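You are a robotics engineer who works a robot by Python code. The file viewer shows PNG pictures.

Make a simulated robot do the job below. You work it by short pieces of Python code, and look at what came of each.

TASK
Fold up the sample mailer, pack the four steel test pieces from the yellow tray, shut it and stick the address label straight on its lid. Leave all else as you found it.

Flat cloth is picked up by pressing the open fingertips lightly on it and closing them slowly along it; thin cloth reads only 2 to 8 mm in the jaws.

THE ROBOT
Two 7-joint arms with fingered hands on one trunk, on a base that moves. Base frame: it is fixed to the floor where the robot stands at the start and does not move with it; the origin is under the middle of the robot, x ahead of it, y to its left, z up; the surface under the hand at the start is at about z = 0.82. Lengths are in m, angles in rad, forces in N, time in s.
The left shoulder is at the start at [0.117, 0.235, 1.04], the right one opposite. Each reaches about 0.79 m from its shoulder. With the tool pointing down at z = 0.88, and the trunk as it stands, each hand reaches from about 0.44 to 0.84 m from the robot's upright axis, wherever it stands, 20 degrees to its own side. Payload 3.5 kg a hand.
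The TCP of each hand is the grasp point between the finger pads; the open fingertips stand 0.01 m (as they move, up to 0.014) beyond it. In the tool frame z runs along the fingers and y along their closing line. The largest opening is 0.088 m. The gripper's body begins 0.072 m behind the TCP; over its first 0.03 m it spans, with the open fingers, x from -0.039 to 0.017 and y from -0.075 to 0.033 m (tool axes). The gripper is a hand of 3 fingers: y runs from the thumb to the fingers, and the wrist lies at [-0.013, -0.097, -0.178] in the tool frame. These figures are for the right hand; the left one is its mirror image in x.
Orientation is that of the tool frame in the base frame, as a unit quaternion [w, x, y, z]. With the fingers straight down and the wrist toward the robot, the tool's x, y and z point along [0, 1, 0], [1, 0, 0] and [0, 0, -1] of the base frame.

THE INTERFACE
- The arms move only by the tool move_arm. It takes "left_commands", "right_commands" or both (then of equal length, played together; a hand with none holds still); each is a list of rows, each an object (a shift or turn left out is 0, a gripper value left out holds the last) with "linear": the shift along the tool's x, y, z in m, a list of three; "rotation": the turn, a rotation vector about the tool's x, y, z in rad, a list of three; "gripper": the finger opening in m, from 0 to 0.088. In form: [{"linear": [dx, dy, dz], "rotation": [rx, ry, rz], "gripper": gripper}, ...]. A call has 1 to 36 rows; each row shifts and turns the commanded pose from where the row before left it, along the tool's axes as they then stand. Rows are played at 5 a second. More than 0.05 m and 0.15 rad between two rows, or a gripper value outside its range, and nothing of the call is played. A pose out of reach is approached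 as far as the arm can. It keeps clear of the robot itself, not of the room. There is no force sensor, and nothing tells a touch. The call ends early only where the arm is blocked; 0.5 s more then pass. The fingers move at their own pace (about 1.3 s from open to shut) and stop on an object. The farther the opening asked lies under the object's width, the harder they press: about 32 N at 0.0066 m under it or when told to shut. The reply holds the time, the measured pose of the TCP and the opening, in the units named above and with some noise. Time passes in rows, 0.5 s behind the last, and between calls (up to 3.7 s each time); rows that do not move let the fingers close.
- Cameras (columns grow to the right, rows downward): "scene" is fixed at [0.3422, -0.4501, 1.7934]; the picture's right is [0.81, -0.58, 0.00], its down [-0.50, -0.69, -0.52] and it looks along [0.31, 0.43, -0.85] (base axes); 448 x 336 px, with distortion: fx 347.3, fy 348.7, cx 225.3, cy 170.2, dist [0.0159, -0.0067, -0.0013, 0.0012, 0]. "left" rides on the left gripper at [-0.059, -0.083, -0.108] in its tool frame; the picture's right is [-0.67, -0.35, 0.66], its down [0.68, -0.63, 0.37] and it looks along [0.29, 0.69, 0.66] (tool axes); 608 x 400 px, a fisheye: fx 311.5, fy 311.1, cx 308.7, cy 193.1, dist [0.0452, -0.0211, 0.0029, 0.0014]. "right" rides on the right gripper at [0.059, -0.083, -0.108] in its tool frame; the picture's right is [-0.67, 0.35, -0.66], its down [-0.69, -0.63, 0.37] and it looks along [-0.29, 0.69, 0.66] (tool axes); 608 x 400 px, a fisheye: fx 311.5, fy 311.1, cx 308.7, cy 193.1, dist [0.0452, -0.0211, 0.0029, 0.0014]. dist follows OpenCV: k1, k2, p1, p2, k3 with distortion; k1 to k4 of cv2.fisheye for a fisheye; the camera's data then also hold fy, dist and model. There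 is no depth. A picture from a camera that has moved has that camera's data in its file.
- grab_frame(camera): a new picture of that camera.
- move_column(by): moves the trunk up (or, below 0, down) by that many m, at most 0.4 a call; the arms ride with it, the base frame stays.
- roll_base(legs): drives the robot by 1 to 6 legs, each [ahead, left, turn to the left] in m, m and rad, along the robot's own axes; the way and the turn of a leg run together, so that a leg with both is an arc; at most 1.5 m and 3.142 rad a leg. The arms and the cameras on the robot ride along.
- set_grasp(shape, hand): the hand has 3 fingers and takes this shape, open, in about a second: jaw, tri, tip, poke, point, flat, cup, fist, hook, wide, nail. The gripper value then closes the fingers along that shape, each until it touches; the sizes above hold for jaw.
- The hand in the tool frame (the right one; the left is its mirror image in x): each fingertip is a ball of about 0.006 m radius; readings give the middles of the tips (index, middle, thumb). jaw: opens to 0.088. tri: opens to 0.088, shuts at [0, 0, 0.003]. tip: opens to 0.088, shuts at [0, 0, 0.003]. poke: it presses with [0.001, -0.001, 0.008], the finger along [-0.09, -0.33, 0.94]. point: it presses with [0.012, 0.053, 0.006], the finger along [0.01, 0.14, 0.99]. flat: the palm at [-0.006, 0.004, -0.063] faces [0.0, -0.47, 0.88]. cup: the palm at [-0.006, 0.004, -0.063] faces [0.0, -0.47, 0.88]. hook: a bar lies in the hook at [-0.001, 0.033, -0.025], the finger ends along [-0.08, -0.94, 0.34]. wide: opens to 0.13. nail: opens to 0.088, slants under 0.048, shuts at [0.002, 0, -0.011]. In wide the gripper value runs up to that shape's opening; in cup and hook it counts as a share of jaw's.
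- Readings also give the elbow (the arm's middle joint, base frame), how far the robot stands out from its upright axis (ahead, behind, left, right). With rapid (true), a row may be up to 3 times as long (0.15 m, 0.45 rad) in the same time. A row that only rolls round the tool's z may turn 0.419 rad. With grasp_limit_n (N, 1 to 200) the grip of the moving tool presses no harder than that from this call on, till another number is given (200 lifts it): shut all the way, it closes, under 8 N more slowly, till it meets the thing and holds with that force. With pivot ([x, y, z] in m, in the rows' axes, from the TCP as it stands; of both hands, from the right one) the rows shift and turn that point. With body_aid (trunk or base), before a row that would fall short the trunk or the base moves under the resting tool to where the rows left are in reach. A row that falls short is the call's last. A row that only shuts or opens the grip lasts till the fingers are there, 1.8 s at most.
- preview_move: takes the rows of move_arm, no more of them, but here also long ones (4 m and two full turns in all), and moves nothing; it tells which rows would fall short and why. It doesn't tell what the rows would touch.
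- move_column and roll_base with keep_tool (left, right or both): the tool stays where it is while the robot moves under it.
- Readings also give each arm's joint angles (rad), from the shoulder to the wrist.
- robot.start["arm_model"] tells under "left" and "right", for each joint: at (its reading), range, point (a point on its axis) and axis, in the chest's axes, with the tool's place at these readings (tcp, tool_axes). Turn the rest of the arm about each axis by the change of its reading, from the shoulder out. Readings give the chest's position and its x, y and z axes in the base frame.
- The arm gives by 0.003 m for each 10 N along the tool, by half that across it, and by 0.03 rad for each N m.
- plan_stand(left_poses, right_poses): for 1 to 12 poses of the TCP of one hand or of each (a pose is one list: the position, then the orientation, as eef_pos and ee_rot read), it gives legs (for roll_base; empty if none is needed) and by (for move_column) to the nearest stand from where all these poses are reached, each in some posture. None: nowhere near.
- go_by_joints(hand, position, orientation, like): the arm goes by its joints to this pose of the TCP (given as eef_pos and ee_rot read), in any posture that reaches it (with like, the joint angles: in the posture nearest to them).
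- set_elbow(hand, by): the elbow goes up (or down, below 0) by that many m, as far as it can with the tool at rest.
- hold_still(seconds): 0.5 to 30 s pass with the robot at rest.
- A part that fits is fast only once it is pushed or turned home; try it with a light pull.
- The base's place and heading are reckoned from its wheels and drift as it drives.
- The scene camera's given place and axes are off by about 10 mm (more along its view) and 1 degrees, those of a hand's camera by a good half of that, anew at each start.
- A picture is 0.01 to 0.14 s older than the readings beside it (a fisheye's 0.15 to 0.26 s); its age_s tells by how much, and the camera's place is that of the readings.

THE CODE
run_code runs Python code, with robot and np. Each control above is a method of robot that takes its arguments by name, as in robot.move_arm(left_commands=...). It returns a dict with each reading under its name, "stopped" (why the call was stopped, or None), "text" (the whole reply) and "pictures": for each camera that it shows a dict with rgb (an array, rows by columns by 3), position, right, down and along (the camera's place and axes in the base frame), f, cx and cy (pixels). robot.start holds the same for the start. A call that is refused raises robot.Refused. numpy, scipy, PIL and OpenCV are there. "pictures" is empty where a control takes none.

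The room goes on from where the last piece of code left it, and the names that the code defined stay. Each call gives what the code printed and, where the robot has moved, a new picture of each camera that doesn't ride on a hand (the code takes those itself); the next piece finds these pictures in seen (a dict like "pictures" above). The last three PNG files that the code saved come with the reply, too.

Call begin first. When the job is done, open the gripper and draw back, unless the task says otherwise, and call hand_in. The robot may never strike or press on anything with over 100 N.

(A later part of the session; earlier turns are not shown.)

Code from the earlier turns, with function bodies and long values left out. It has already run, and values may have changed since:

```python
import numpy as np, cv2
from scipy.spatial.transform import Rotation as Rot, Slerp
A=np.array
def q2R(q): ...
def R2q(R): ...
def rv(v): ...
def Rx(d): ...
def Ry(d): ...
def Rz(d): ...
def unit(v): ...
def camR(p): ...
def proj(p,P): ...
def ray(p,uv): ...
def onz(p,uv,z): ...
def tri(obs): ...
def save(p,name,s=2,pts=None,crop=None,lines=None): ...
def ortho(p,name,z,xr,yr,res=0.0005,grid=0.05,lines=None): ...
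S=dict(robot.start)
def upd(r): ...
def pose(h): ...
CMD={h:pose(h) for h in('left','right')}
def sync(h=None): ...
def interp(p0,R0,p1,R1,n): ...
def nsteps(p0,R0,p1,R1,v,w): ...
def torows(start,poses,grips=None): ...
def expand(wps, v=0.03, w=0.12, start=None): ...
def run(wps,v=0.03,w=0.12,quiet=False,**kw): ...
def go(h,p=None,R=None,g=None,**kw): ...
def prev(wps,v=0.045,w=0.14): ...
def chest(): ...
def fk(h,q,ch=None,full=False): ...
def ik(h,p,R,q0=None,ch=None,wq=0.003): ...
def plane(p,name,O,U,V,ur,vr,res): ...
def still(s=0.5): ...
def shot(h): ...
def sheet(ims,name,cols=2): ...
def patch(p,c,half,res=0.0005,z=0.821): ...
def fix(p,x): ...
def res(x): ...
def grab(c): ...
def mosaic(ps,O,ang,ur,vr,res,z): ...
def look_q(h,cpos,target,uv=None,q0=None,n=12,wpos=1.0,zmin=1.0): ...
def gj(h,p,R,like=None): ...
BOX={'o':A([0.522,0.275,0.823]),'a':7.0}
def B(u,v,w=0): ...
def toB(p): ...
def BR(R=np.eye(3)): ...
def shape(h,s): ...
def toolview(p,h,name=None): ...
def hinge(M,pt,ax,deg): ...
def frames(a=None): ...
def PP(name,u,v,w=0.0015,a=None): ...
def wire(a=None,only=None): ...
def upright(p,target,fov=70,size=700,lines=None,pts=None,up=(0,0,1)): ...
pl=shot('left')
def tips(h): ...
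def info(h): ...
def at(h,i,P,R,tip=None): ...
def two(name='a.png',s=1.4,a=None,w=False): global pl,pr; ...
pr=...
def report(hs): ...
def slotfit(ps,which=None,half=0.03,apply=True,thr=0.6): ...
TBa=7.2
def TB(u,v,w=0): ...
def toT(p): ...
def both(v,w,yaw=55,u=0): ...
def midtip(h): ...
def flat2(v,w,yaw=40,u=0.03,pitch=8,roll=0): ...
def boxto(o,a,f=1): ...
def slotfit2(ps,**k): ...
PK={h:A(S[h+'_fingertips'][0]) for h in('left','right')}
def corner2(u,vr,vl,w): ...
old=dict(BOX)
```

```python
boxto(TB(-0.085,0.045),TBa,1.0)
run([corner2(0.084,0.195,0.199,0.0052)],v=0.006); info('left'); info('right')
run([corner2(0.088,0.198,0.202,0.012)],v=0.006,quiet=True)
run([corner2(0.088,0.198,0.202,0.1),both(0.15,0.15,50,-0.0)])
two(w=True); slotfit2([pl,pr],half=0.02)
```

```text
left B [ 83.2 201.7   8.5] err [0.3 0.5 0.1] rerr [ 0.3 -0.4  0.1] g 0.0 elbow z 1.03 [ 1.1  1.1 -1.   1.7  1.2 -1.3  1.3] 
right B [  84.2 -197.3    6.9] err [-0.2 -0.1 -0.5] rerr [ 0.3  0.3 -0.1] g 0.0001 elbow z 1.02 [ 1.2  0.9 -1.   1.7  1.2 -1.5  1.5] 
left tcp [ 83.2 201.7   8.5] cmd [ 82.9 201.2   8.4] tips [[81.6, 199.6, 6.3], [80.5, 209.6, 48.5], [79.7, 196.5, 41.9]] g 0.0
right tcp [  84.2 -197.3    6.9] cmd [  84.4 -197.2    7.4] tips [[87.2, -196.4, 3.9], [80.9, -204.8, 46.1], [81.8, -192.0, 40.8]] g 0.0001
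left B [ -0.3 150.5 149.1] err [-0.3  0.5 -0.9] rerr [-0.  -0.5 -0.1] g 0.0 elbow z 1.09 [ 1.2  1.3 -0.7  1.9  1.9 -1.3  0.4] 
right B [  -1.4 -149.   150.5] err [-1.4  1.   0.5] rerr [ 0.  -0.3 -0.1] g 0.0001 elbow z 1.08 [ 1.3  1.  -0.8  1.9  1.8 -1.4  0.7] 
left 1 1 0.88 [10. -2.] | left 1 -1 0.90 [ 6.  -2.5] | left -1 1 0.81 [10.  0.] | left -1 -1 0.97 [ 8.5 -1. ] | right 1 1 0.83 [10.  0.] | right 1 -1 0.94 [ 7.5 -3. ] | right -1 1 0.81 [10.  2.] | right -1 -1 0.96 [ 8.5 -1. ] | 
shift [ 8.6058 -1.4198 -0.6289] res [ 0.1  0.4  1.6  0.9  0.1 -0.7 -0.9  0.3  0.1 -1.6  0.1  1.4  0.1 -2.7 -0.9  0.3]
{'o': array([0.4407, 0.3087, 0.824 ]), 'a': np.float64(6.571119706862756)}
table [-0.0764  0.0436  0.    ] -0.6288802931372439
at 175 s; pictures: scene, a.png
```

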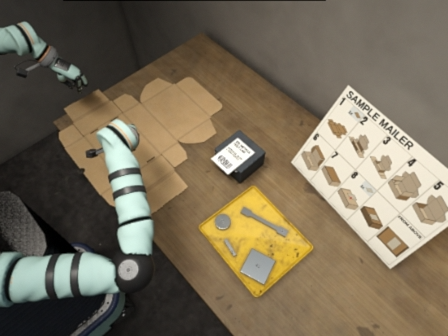

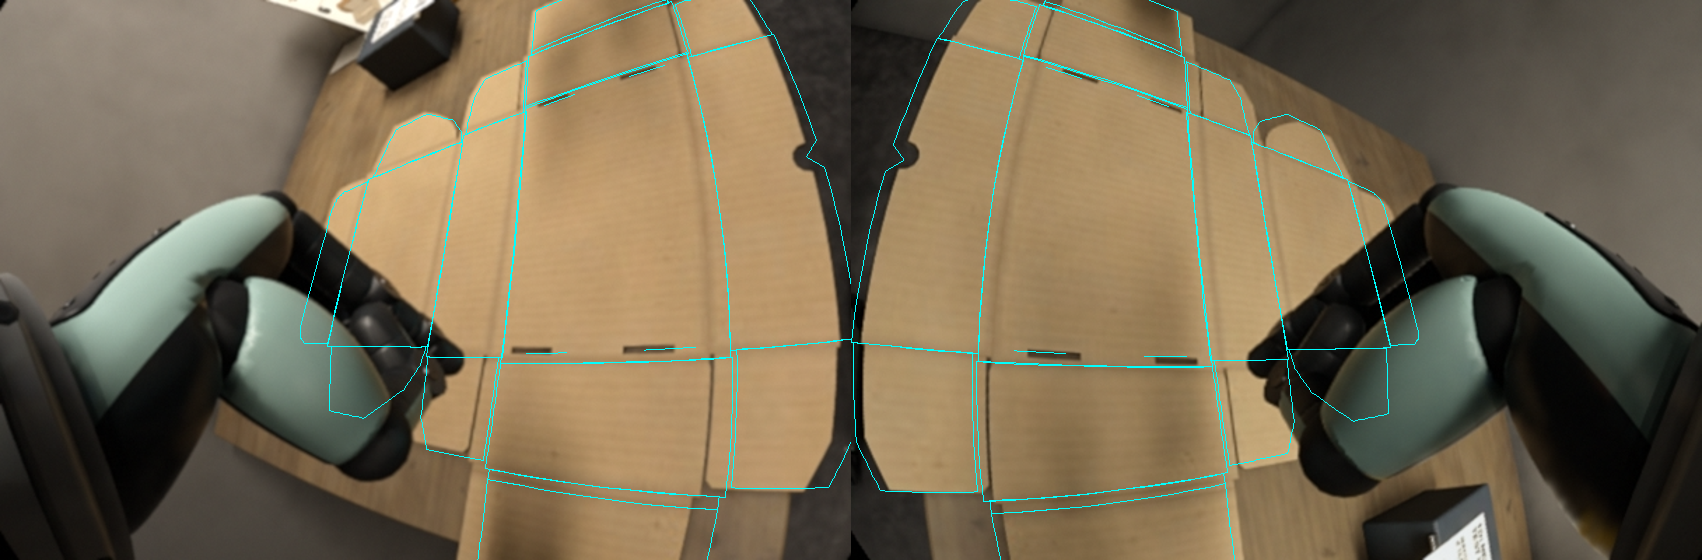

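```python
slotfit2([pl,pr],half=0.02)
shape('left','jaw'); shape('right','nail')
run([{'left':(None,None,0.088),'right':(None,None,0.045)}]); still(1)
RL=BR(Rz(-75))
run([{'left':(B(0.03,0.08,0.06),RL)},{'left':(B(0.03,0.08,0.016),RL)}],v=0.025,quiet=True)
go('left',B(0.03,0.08,0.004),v=0.004); info('left')
TH=A(S['right_fingertips'][2]); print(S['right_fingertips'])
R=BR(Rz(45)@Ry(-10))
wp=[{'right':at('right',2,(-0.172,-0.095,0.06),R,TH)},{'right':at('right',2,(-0.172,-0.095,-0.010),R,TH)}]
prev(wp)
```

```text
left 1 1 0.97 [2.5 0. ] | left 1 -1 0.91 [-1.5 -0.5] | left -1 1 0.96 [3.5 1. ] | left -1 -1 0.97 [1. 0.] | right 1 1 0.97 [3.5 2. ] | right 1 -1 0.95 [ 0. -1.] | right -1 1 0.97 [4. 3.] | right -1 -1 0.96 [1. 0.] | 
shift [ 1.6125  0.0673 -0.7726] res [ 0.9 -0.2  1.8  0.3 -0.1 -0.1 -0.6  0.9 -0.1 -2.2  0.3  0.8 -0.6 -2.1 -0.6  0.9]
{'o': array([0.4423, 0.3089, 0.824 ]), 'a': np.float64(5.798541383292915)}
table [-0.0748  0.0436  0.    ] -1.4014586167070853
left jaw [[-0.0041, 0.0438, 0.0037], [0.0097, 0.0434, 0.0034], [-0.0002, -0.0469, 0.0023]] 0.0781
right nail [[-0.0004, 0.0481, 0.0019], [-0.0073, -0.0035, -0.0392], [-0.0001, -0.0468, 0.002]] 0.0815
left B [-14.  151.6 148.9] err [-0.1  0.5 -1.1] rerr [-0.1 -0.4  0.1] g 0.088 elbow z 1.09 [ 1.2  1.3 -0.7  1.9  1.9 -1.3  0.4] 
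right B [  -7.8 -148.   150.4] err [-1.3  0.9  0.4] rerr [-0.1  0.  -0.3] g 0.0447 elbow z 1.08 [ 1.3  1.  -0.8  1.9  1.8 -1.4  0.7] 
left B [29.4 81.3  8.1] err [-0.6  1.3  4.1] rerr [-0.4 -0.5  0.1] g 0.0871 elbow z 0.99 [ 1.1  0.8 -0.8  1.5  1.9 -1.3 -0.3] 
left tcp [29.4 81.3  8.1] cmd [30. 80.  4.] tips [[37.1, 33.3, 6.4], [51.7, 36.0, 5.8], [16.9, 130.1, 7.1]] g 0.0871
[[-0.0001, 0.0287, -0.0108], [-0.0073, -0.0035, -0.0398], [0.0002, -0.0281, -0.0105]]
7 rows: every row is in reach
right fingertips at the last pose, as now bent (base frame): [[0.315, 0.24, 0.823], [0.298, 0.208, 0.846], [0.28, 0.196, 0.813]]
at 182 s; pictures: scene
```

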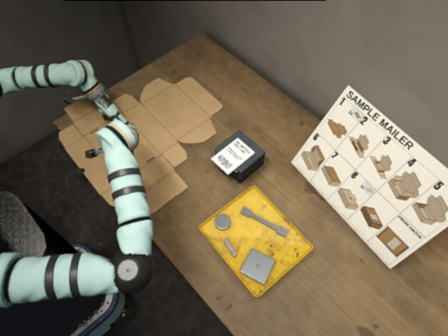

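```python
def arcF(th,r=0.060,off=0.007,v=-0.08):
    return PP('F',-0.0775-r,v,-off+0.0,{'F':th})
def RF(th,yaw=55): return BR(Rz(yaw)@Ry(np.interp(th,[0,60,130],[-25,-20,-5])))
R=RF(0)
wp=[{'right':at('right',2,(-0.170,-0.11,0.06),R,TH)},{'right':at('right',2,(-0.170,-0.11,-0.010),R,TH)},{'right':at('right',2,(-0.139,-0.08,-0.010),R,TH)}]
arc=[{'right':at('right',2,arcF(t),RF(t),TH)} for t in range(0,131,10)]
prev(wp+arc)
run(wp[:1])
```

```text
22 rows: every row is in reach
right fingertips at the last pose, as now bent (base frame): [[0.432, 0.274, 0.881], [0.422, 0.241, 0.907], [0.404, 0.224, 0.876]]
right B [-153.8  -84.9   62.1] err [-1.1  0.7 -0.3] rerr [-0.1 -0.   0. ] g 0.045 elbow z 0.93 [ 0.7  0.9 -0.7  2.5  0.8 -1.1  0.9] LOW ELBOW!
at 184 s; pictures: scene
```

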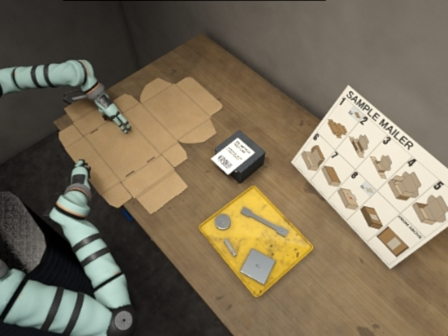

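```python
def elb(h):
    e=toT(S[h+'_elbow']); d=np.linalg.norm([max(0,-0.197-e[0]),max(0,e[1]-0.29),max(0,e[2])]); return d
def report(hs):
    for h in hs:
        p,R=pose(h); c,Rc=CMD[h]
        print(h,'B',np.round(toB(p)*1000,1),'err',np.round((toB(p)-toB(c))*1000,1),'rerr',np.round(np.degrees(Rot.from_matrix(R@Rc.T).as_rotvec()),1),'g',S[h+'_gripper_width'],'elb z %.2f clear %.2f'%(S[h+'_elbow'][2],elb(h)),np.round(S[h+'_joint angles'],1),'LOW ELBOW!' if elb(h)<0.11 else '')
report(['right'])
run(wp[1:2],v=0.015); info('right')
if elb('right')>0.1:
    run(wp[2:],v=0.008); info('right')
two()
```

```text
right B [-153.8  -84.9   62.1] err [-1.1  0.7 -0.3] rerr [-0.1 -0.   0. ] g 0.045 elb z 0.93 clear 0.22 [ 0.7  0.9 -0.7  2.5  0.8 -1.1  0.9] 
right B [-154.3  -84.4   -7.7] err [-1.6  1.3 -0.1] rerr [-0.2 -0.  -0. ] g 0.045 elb z 0.90 clear 0.24 [ 0.5  0.9 -0.8  2.4  0.6 -0.9  0.7] 
right tcp [-154.3  -84.4   -7.7] cmd [-152.7  -85.6   -7.6] tips [[-141.9, -66.8, 14.2], [-159.4, -103.9, 26.5], [-171.6, -108.7, -10.0]] g 0.045
right B [-123.3  -56.2   -6.5] err [-1.6 -0.6  1.1] rerr [-0.   0.  -0.2] g 0.0451 elb z 0.89 clear 0.20 [ 0.6  0.8 -0.9  2.3  0.7 -0.9  0.7] 
right tcp [-123.3  -56.2   -6.5] cmd [-121.7  -55.6   -7.6] tips [[-110.8, -38.8, 15.4], [-128.5, -75.8, 27.7], [-143.0, -82.1, -8.6]] g 0.0451
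at 189 s; pictures: scene, a.png
```

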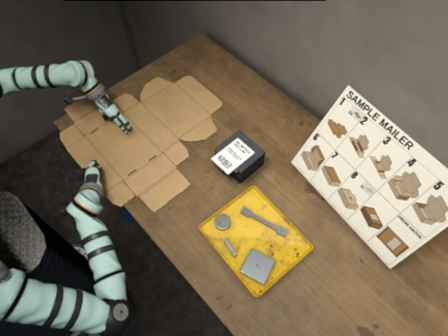

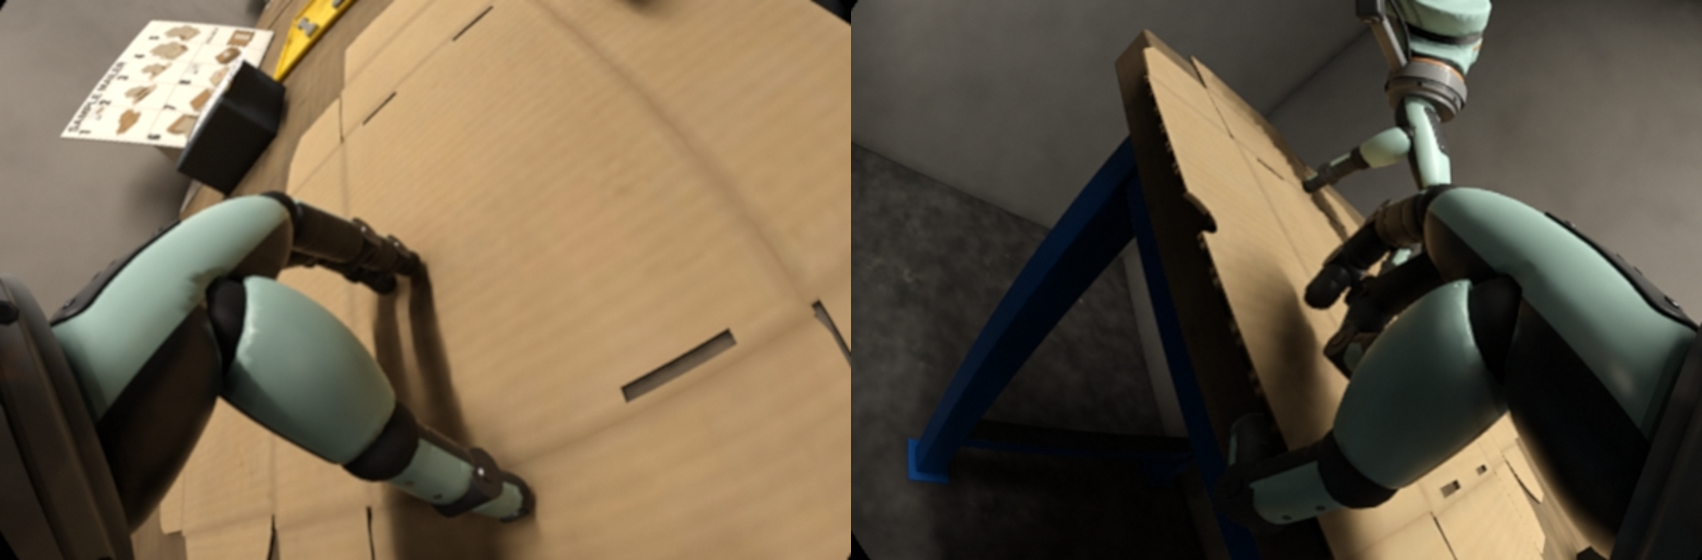

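```python
def foldF(a0,a1,step=5,**k):
    ts=np.linspace(a0,a1,max(2,int(abs(a1-a0)/step)+1))
    return run([{'right':at('right',2,arcF(t),RF(t),TH)} for t in ts],**k)
foldF(0,40); info('right'); info('left'); two('a.png',w=True,a={'F':40})
foldF(40,90); info('right'); info('left'); two('b.png',w=True,a={'F':90})
```

```text
right B [-112.7  -55.9   33.9] err [-1.1 -0.4 -0.3] rerr [0.4 0.  0.1] g 0.0452 elb z 0.92 clear 0.19 [ 0.8  0.8 -0.8  2.3  0.8 -1.1  0.8] 
right tcp [-112.7  -55.9   33.9] cmd [-111.6  -55.5   34.2] tips [[-99.6, -37.5, 54.7], [-116.6, -74.1, 69.0], [-131.4, -80.0, 33.6]] g 0.0452
left tcp [31.8 78.6 11.1] cmd [30. 80.  4.] tips [[39.6, 30.5, 9.7], [54.4, 33.4, 8.7], [17.6, 128.2, 10.3]] g 0.0804
right B [-68.8 -56.1  58.3] err [ 0.  -0.3  0.4] rerr [0.1 0.2 0.1] g 0.0442 elb z 0.97 clear 0.18 [ 1.   0.8 -0.8  2.1  1.2 -1.2  0.8] 
right tcp [-68.8 -56.1  58.3] cmd [-68.8 -55.7  57.9] tips [[-54.1, -35.4, 75.5], [-69.7, -69.9, 95.5], [-85.7, -82.0, 62.6]] g 0.0442
left tcp [30.8 77.2  9. ] cmd [30. 80.  4.] tips [[38.7, 29.1, 7.7], [51.5, 31.9, 7.5], [17.2, 120.5, 5.9]] g 0.0794
at 197 s; pictures: scene, a.png, b.png
```

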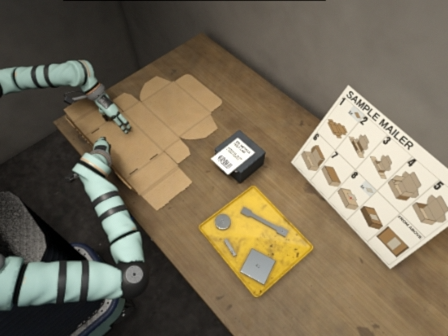

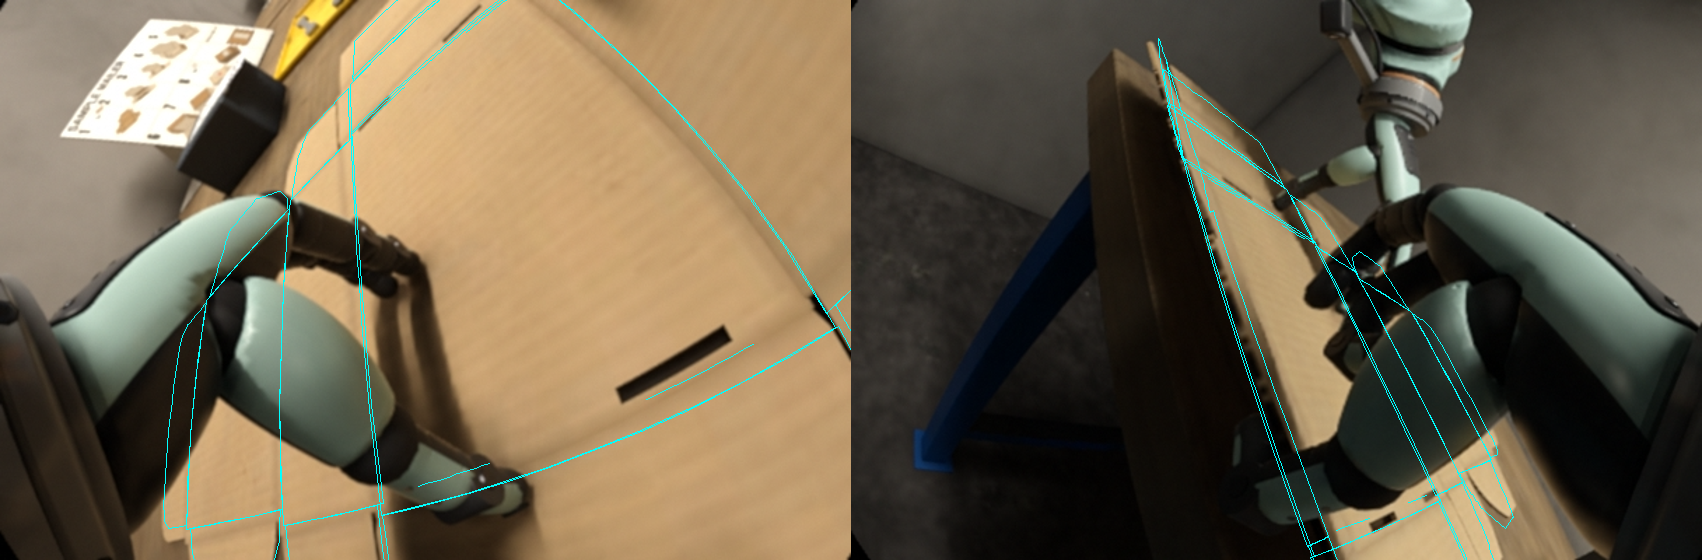

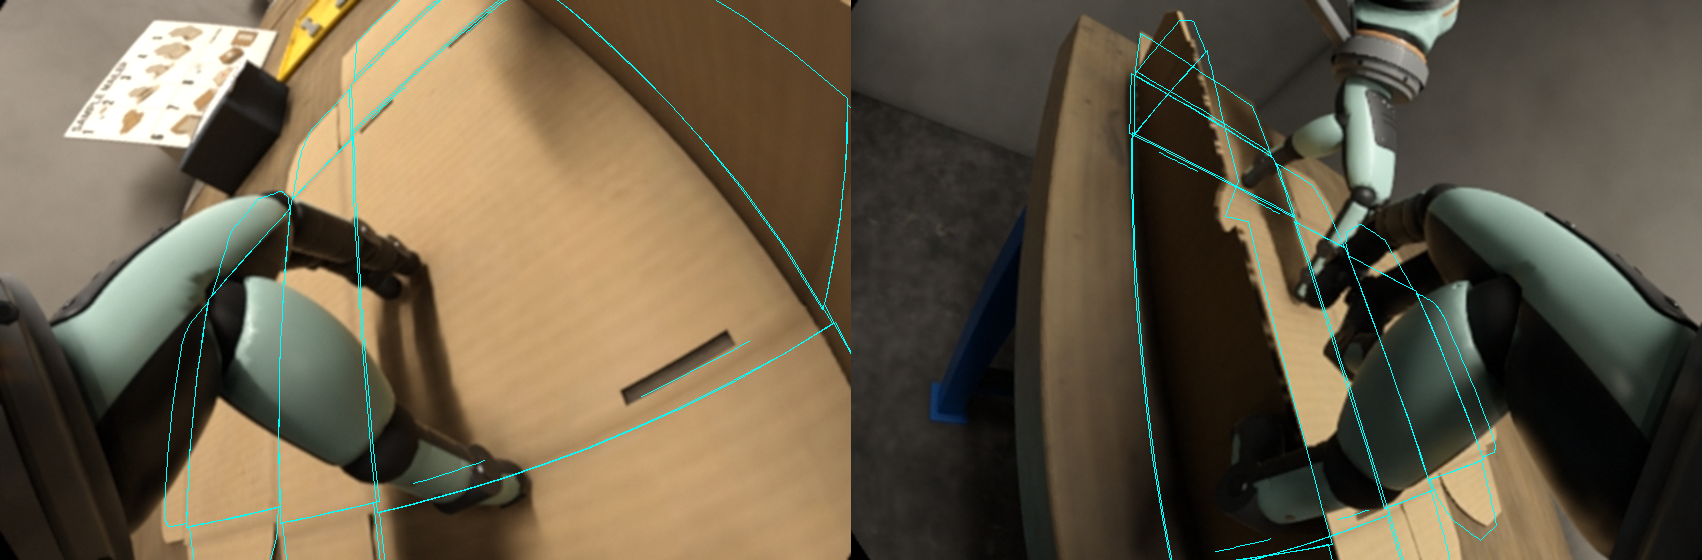

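```python
foldF(90,35,step=6); info('right'); two('a.png',w=True,a={'F':60})
slotfit2([pl],which=[(-1,1),(1,-1),(-1,-1)],half=0.015)
save(upright(pr,B(-0.1,0.05,0.03),60,900),'b.png',1,lines=sum([wire({'F':t},['F']) for t in (45,60,75)],[]))
```

```text
right B [-114.4  -55.6   29.4] err [-0.3 -0.1 -0.4] rerr [-0.   0.2 -0. ] g 0.0448 elb z 0.92 clear 0.19 [ 0.8  0.8 -0.8  2.3  0.8 -1.1  0.8] 
right tcp [-114.4  -55.6   29.4] cmd [-114.2  -55.6   29.8] tips [[-101.4, -37.2, 50.2], [-118.5, -73.8, 64.5], [-132.6, -81.0, 28.9]] g 0.0448
left 1 -1 0.57 [5. 3.] | left -1 1 0.89 [ 4.5 -2.5] | left -1 -1 0.34 [ 5.  -0.5] | 
shift [ 1.87   -3.5991 -1.2129] res [-0.  0.]
{'o': array([0.4446, 0.3055, 0.824 ]), 'a': np.float64(4.585660219193927)}
table [-0.073  0.04   0.   ] -2.6143397808060733
at 202 s; pictures: scene, a.png, b.png
```

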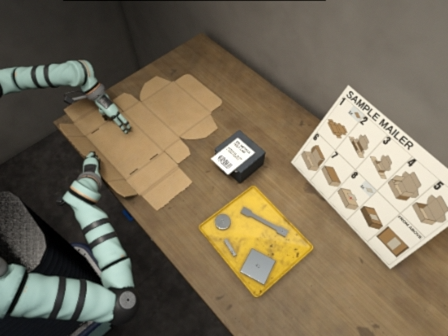

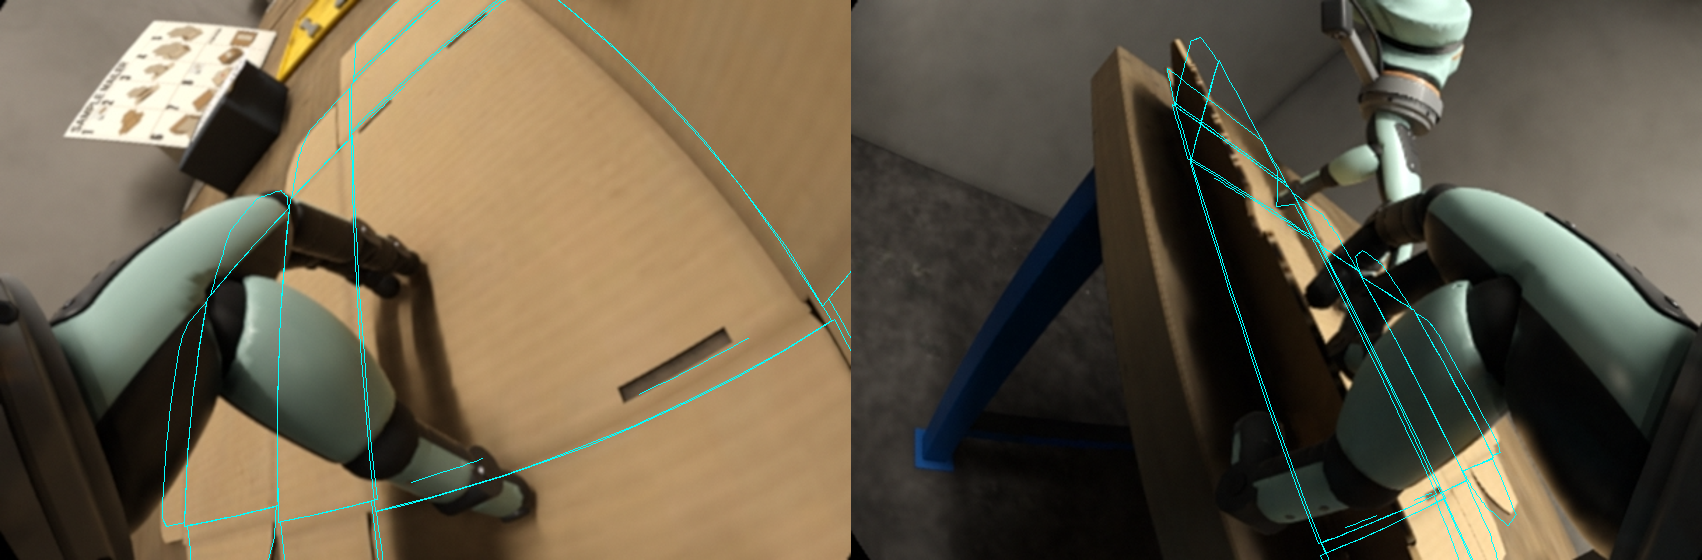

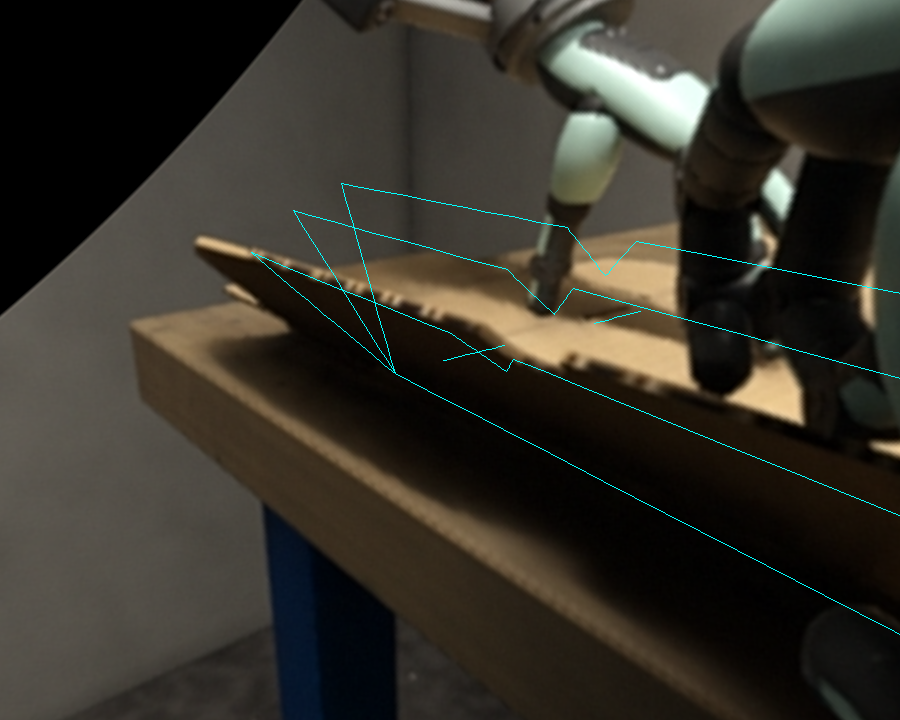

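```python
BOX['o']=A([0.4423,0.3089,0.8225]); BOX['a']=5.8; BOX['o']=B(0.0045,-0.0015); BOX['a']=5.5
foldF(35,135,step=6); info('right'); info('left'); two('a.png',w=True,a={'F':135})
foldF(135,65,step=6); two('b.png',w=True,a={'F':90})
save(upright(pr,B(-0.08,0.05,0.03),60,900),'c.png',1,lines=sum([wire({'F':t},['F']) for t in (75,90,105)],[]))
```

```text
right B [-24.3 -56.1  43.2] err [0.  0.3 1.3] rerr [-0.2 -0.1 -0.2] g 0.0451 elb z 0.99 clear 0.19 [ 1.2  0.8 -0.9  1.9  1.3 -1.2  0.7] 
right tcp [-24.3 -56.1  43.2] cmd [-24.3 -56.4  41.9] tips [[-8.3, -33.5, 56.4], [-22.0, -65.6, 82.4], [-41.8, -80.4, 51.9]] g 0.0451
left tcp [25.8 81.2  8.3] cmd [25.1 81.6  4. ] tips [[33.9, 33.2, 7.1], [47.5, 36.0, 6.1], [11.9, 129.9, 6.1]] g 0.0826
right B [-92.7 -56.6  51.8] err [ 0.5 -1.1  0.3] rerr [0.1 0.1 0. ] g 0.0452 elb z 0.95 clear 0.18 [ 0.9  0.8 -0.8  2.2  1.  -1.1  0.8]
at 210 s; pictures: scene, a.png, b.png, c.png
```

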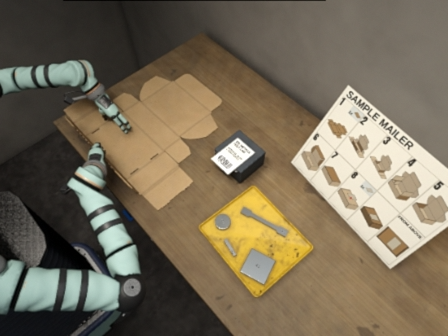

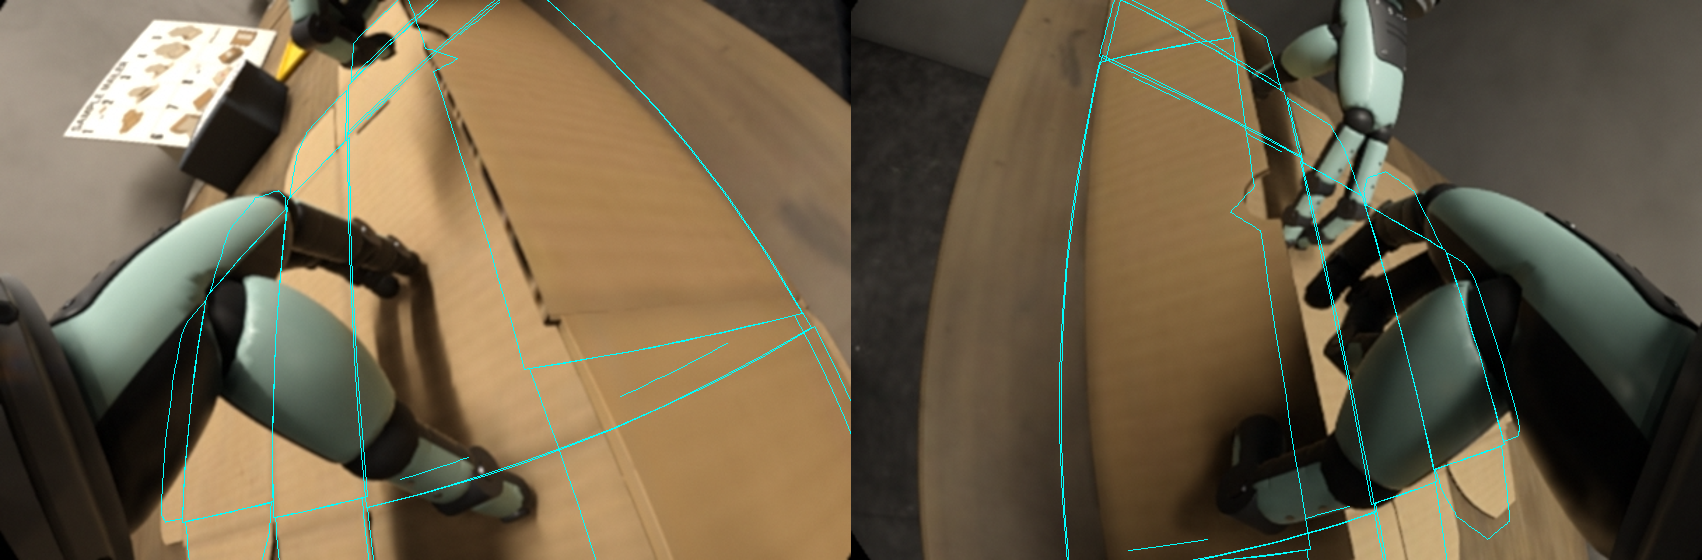

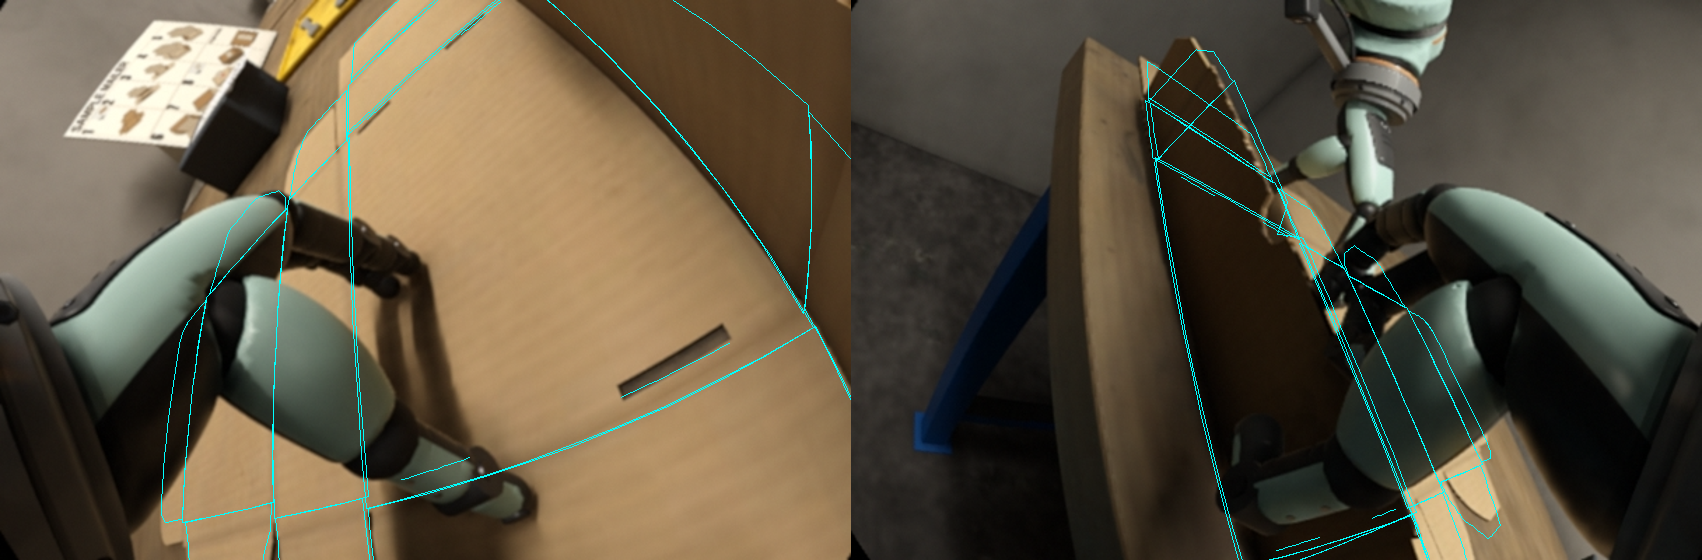

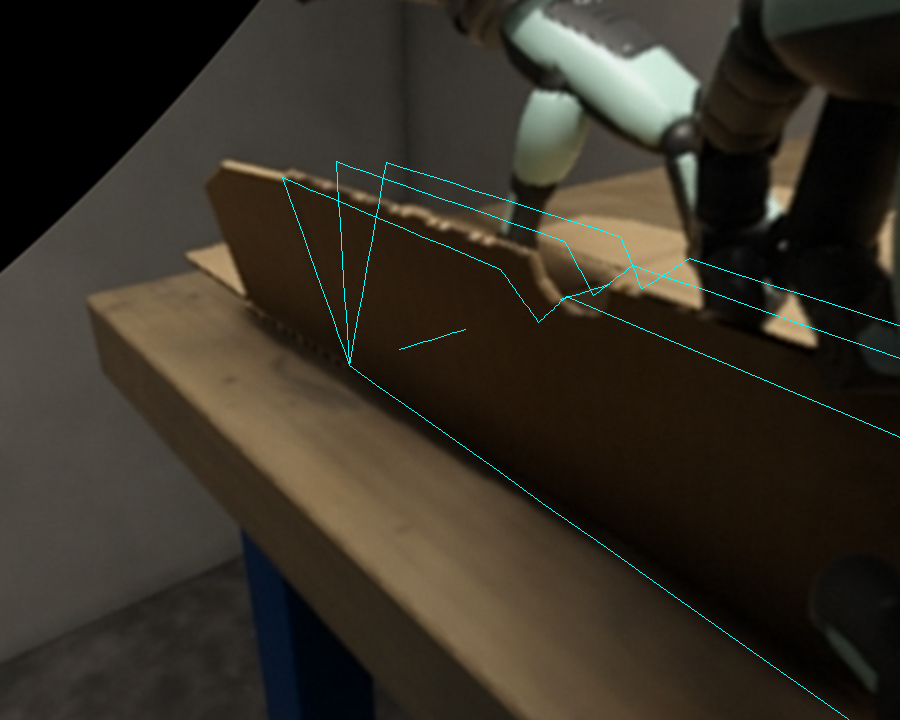

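```python
def sideview(name=None): 
    p=shot('right'); return save(upright(p,B(-0.08,0.10,0.05),30,700),name,1,lines=sum([wire({'F':t},['F']) for t in (75,90,105)],[]))
i0=sideview(); still(8); i1=sideview()
foldF(65,135,step=6,quiet=True); still(10); foldF(135,65,step=6,quiet=True); i2=sideview()
still(15); i3=sideview()
sheet([i0,i1,i2,i3],'a.png')
```

```text
at 252 s; pictures: scene, a.png
```

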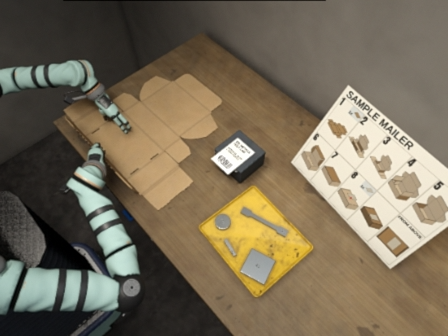

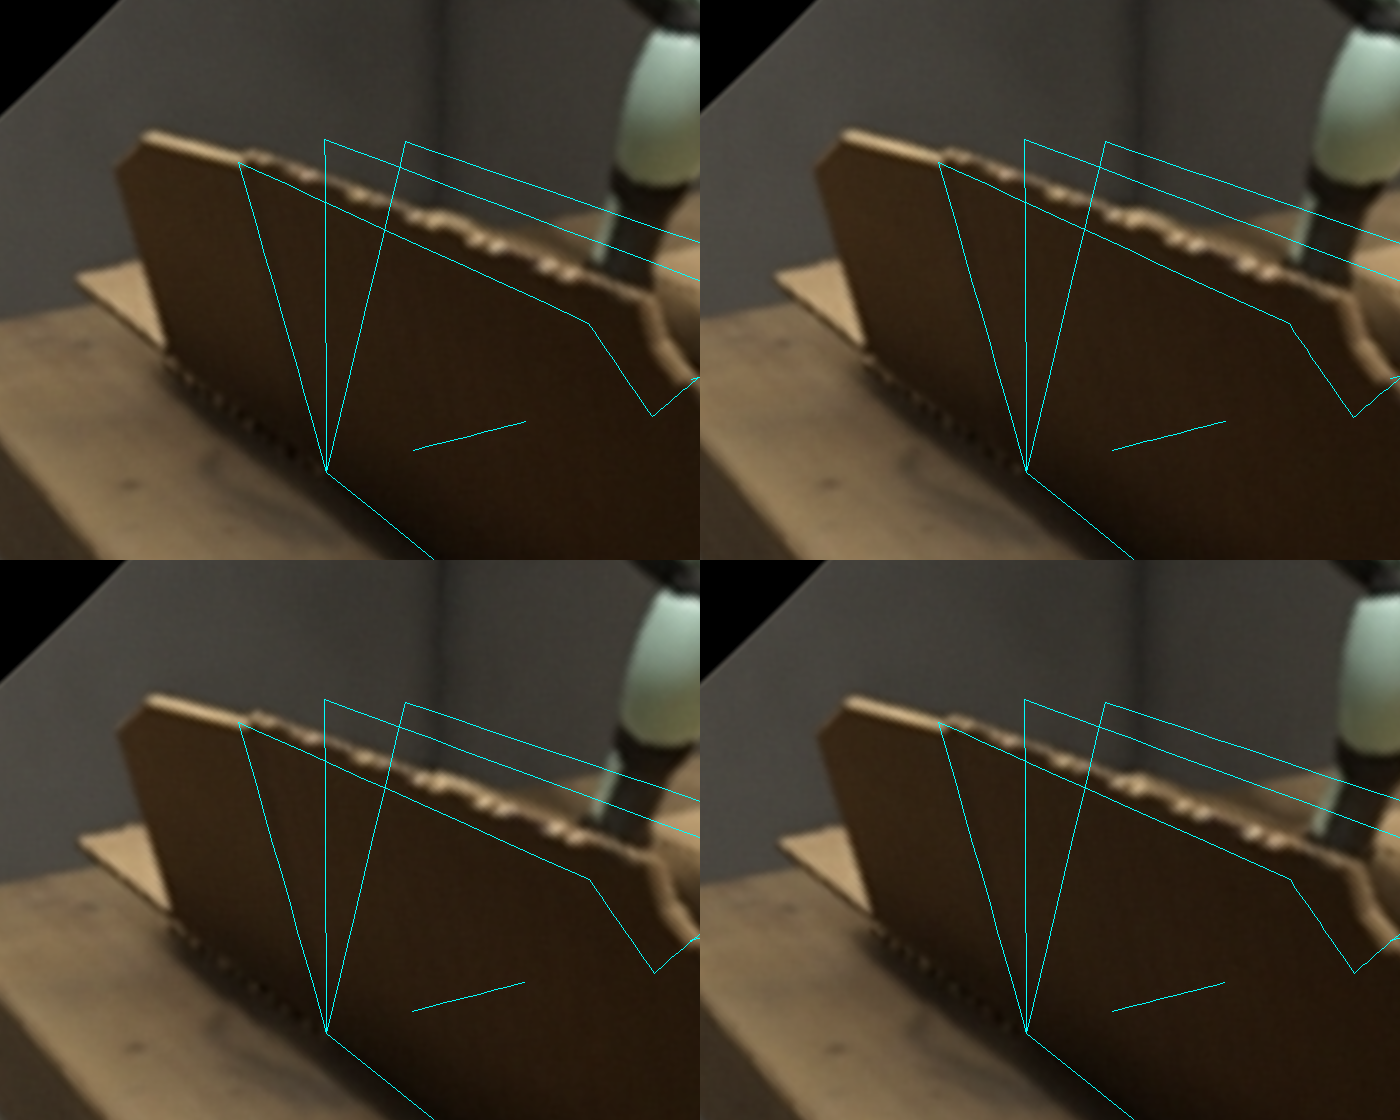

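```python
foldF(65,149,step=6); info('right'); info('left'); two('b.png',w=True,a={'F':145}); foldF(149,65,step=6,quiet=True); sideview('a.png')
```

```text
right B [-16.3 -55.9  35.4] err [-2.6  0.6  3.7] rerr [-0.2  0.3 -0.1] g 0.0437 elb z 0.99 clear 0.19 [ 1.2  0.7 -0.9  1.8  1.3 -1.2  0.6] 
right tcp [-16.3 -55.9  35.4] cmd [-13.7 -56.4  31.7] tips [[-0.3, -33.6, 47.8], [-12.8, -66.2, 73.9], [-34.5, -80.4, 43.4]] g 0.0437
left tcp [24.2 81.9  9.1] cmd [25.1 81.6  4. ] tips [[32.4, 33.9, 7.9], [47.6, 36.2, 7.6], [10.6, 129.8, 7.3]] g 0.0859
at 260 s; pictures: scene, b.png, a.png
```

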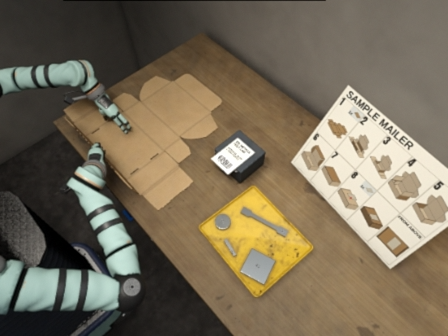

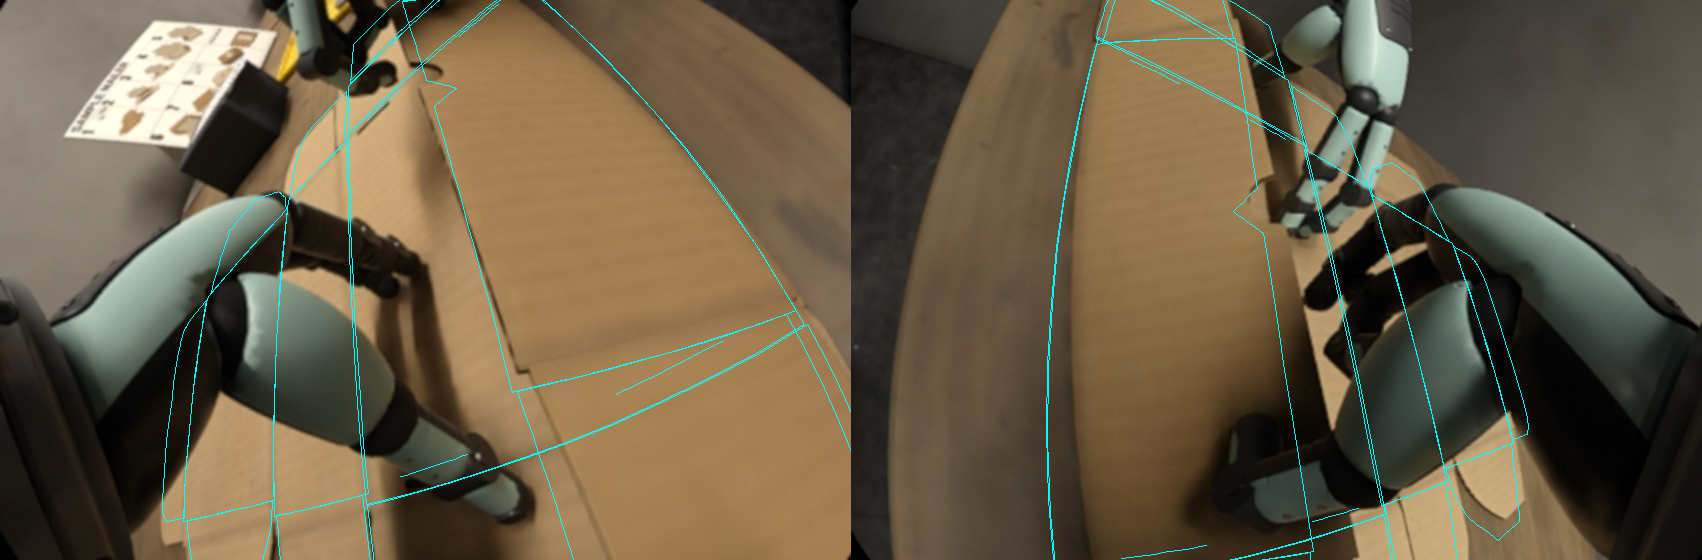

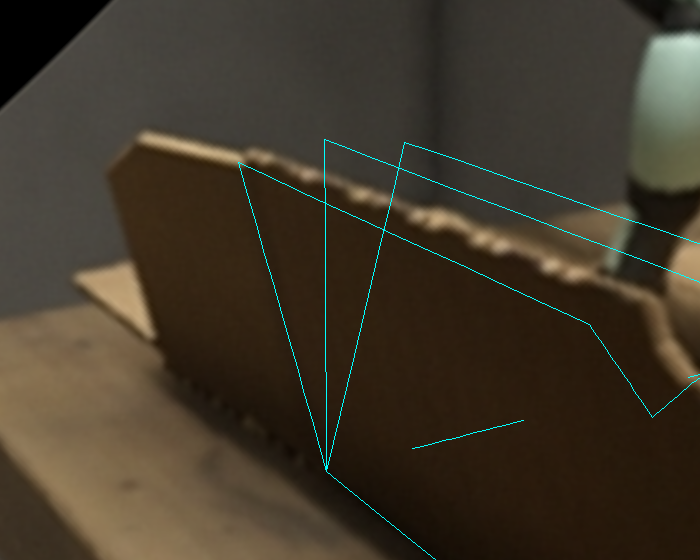

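```python
foldF(65,78,quiet=True)
go('right',CMD['right'][0]+[0,0,0.04],quiet=True)
go('right',B(-0.075,-0.10,0.13),BR(Rz(60)@Ry(-10)))
sideview('a.png'); two('b.png',w=True,a={'F':90})
```

```text
right B [-76.5 -99.1 130. ] err [-1.5  0.9  0. ] rerr [-0.  -0.1  0. ] g 0.045 elb z 1.04 clear 0.24 [ 1.2  1.  -0.8  2.2  1.6 -1.2  0.7]
at 264 s; pictures: scene, a.png, b.png
```

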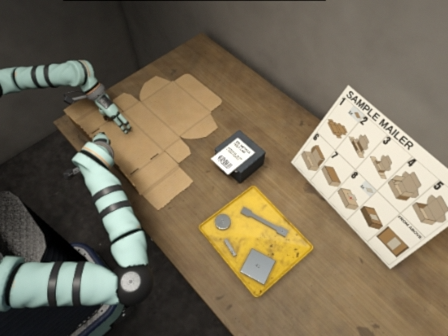

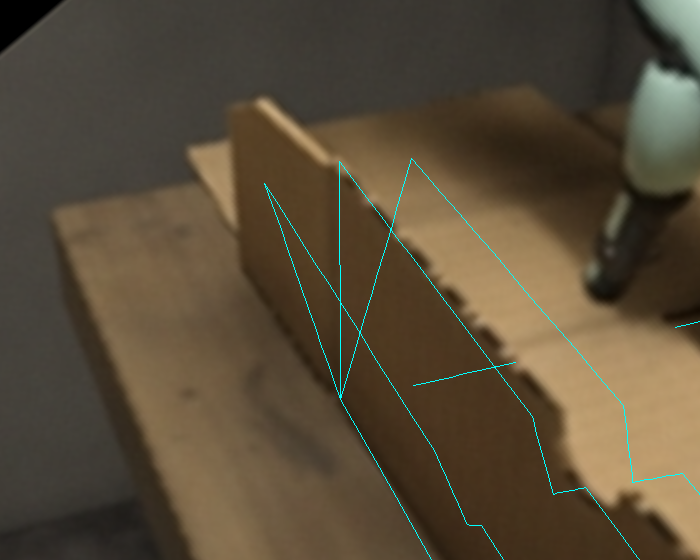

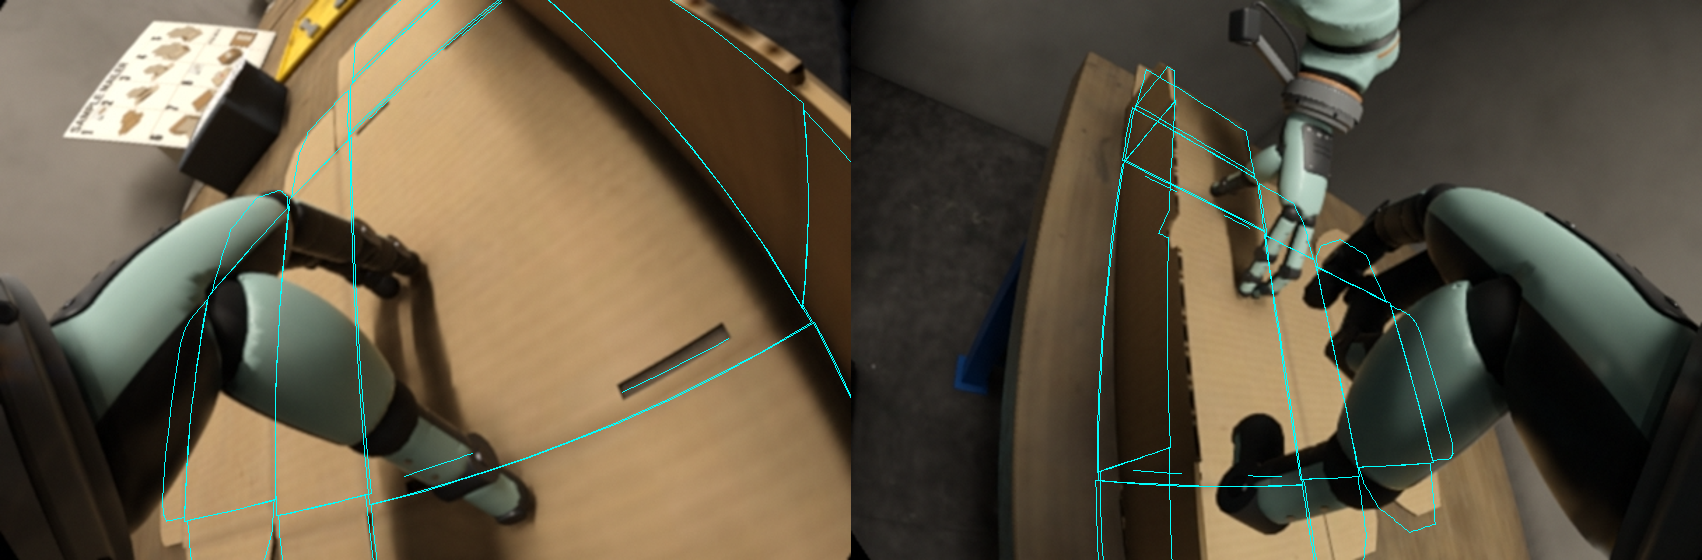

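```python
def enterF(): 
    p,R=at('right',2,arcF(82),RF(82),TH); run([{'right':(p+[0,0,0.04],R)},{'right':(p,R)}],v=0.015,quiet=True)
def leaveF(a):
    foldF(a,86,quiet=True); go('right',CMD['right'][0]+[0,0,0.04],quiet=True,v=0.015); go('right',B(-0.075,-0.10,0.13),BR(Rz(60)@Ry(-10)),quiet=True)
ims=[]
enterF(); foldF(82,118,quiet=True); ims.append(save(upright(shot('right'),B(-0.06,0.10,0.05),30,700),None,1,lines=sum([wire({'F':t},['F']) for t in (90,105,120)],[]))); leaveF(118); ims.append(sideview())
sheet(ims,'a.png')
```

```text
at 273 s; pictures: scene, a.png
```

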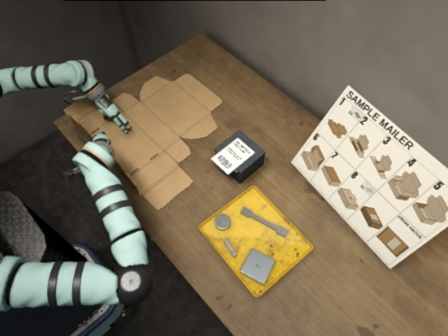

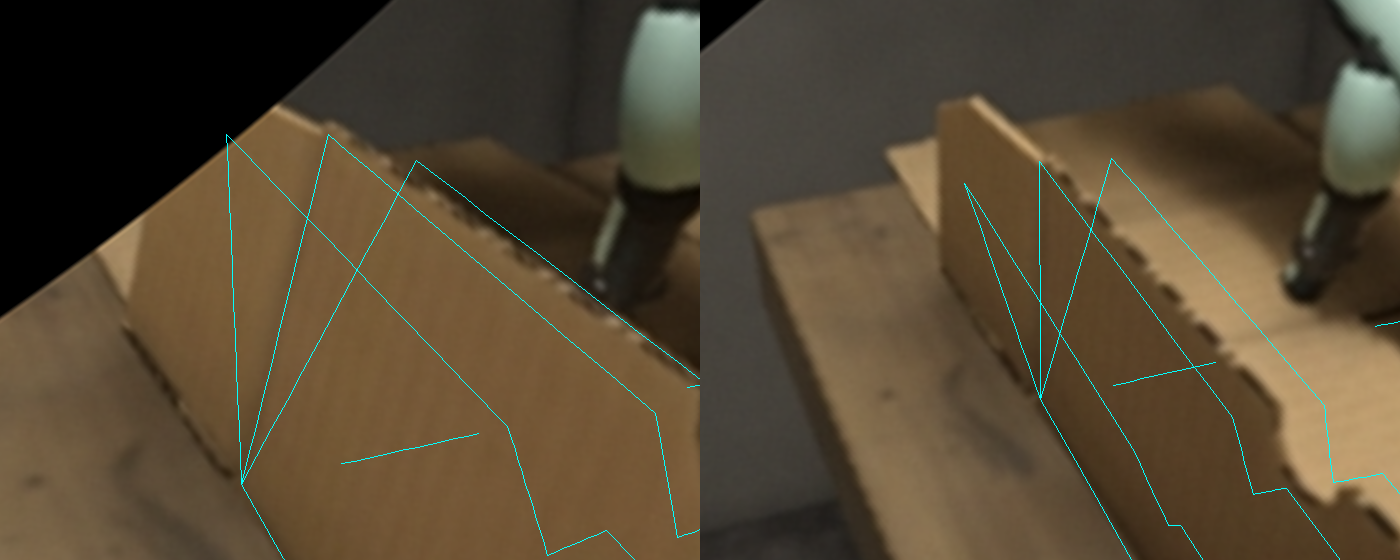

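```python
go('left',CMD['left'][0]+[0,0,0.1],quiet=True)
run([both(0.15,0.19,50,-0.05)])
r=upd(robot.roll_base(legs=[[0.085,0.0,0]])); print(S['robot x, y, heading'],toT([*S['robot x, y, heading'][:2],0]),S['stands out']); sync()
run([both(0.14,0.17,55,0.03)])
two(w=True,a={'F':92}); slotfit2([pl,pr],half=0.025)
```

```text
left B [-49.2 151.2 187.5] err [ 0.8  1.2 -2.5] rerr [ 0.2 -0.2 -0.1] g 0.0857 elb z 1.12 clear 0.39 [ 1.3  1.4 -0.7  2.   2.1 -1.4  0.5] 
right B [ -49.7 -150.1  189.4] err [ 0.3 -0.1 -0.6] rerr [ 0.  -0.3  0.1] g 0.044 elb z 1.12 clear 0.31 [ 1.4  1.2 -0.8  2.1  1.9 -1.5  0.8] 
[-0.0045, 0.2154, 0.122] [-0.5298  0.0069 -0.8225] [0.551, 0.257, 0.555, 0.508]
left B [ 31.2 139.  170.5] err [ 1.2 -1.   0.5] rerr [-0.3  0.   0.1] g 0.0857 elb z 1.10 clear 0.35 [ 1.2  1.3 -0.7  2.   2.1 -1.4  0.4] 
right B [  31.8 -140.6  168.4] err [ 1.8 -0.6 -1.6] rerr [ 0.3  0.1 -0. ] g 0.044 elb z 1.10 clear 0.28 [ 1.4  1.1 -0.8  2.1  1.9 -1.4  0.7] 
left 1 1 0.94 [-1.5  2. ] | left 1 -1 0.95 [11.5  2. ] | left -1 1 0.86 [-0.5 -2.5] | left -1 -1 0.95 [13. -3.] | right 1 1 0.94 [0.5 4. ] | right 1 -1 0.93 [14.  2.] | right -1 1 0.88 [ 1.5 -1. ] | right -1 -1 0.90 [14.5 -2.5] | 
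shift [ 6.4434 -0.3128  3.3695] res [ 1.5  0.2  1.7  0.6  0.7 -0.2  0.3  0.7 -0.5 -1.8 -0.8  0.6 -1.3 -1.7 -1.2  0.2]
{'o': array([0.4534, 0.3082, 0.824 ]), 'a': np.float64(8.8695209966586)}
table [-0.0639  0.0415  0.    ] 1.6695209966586004
at 279 s; pictures: scene, a.png
```

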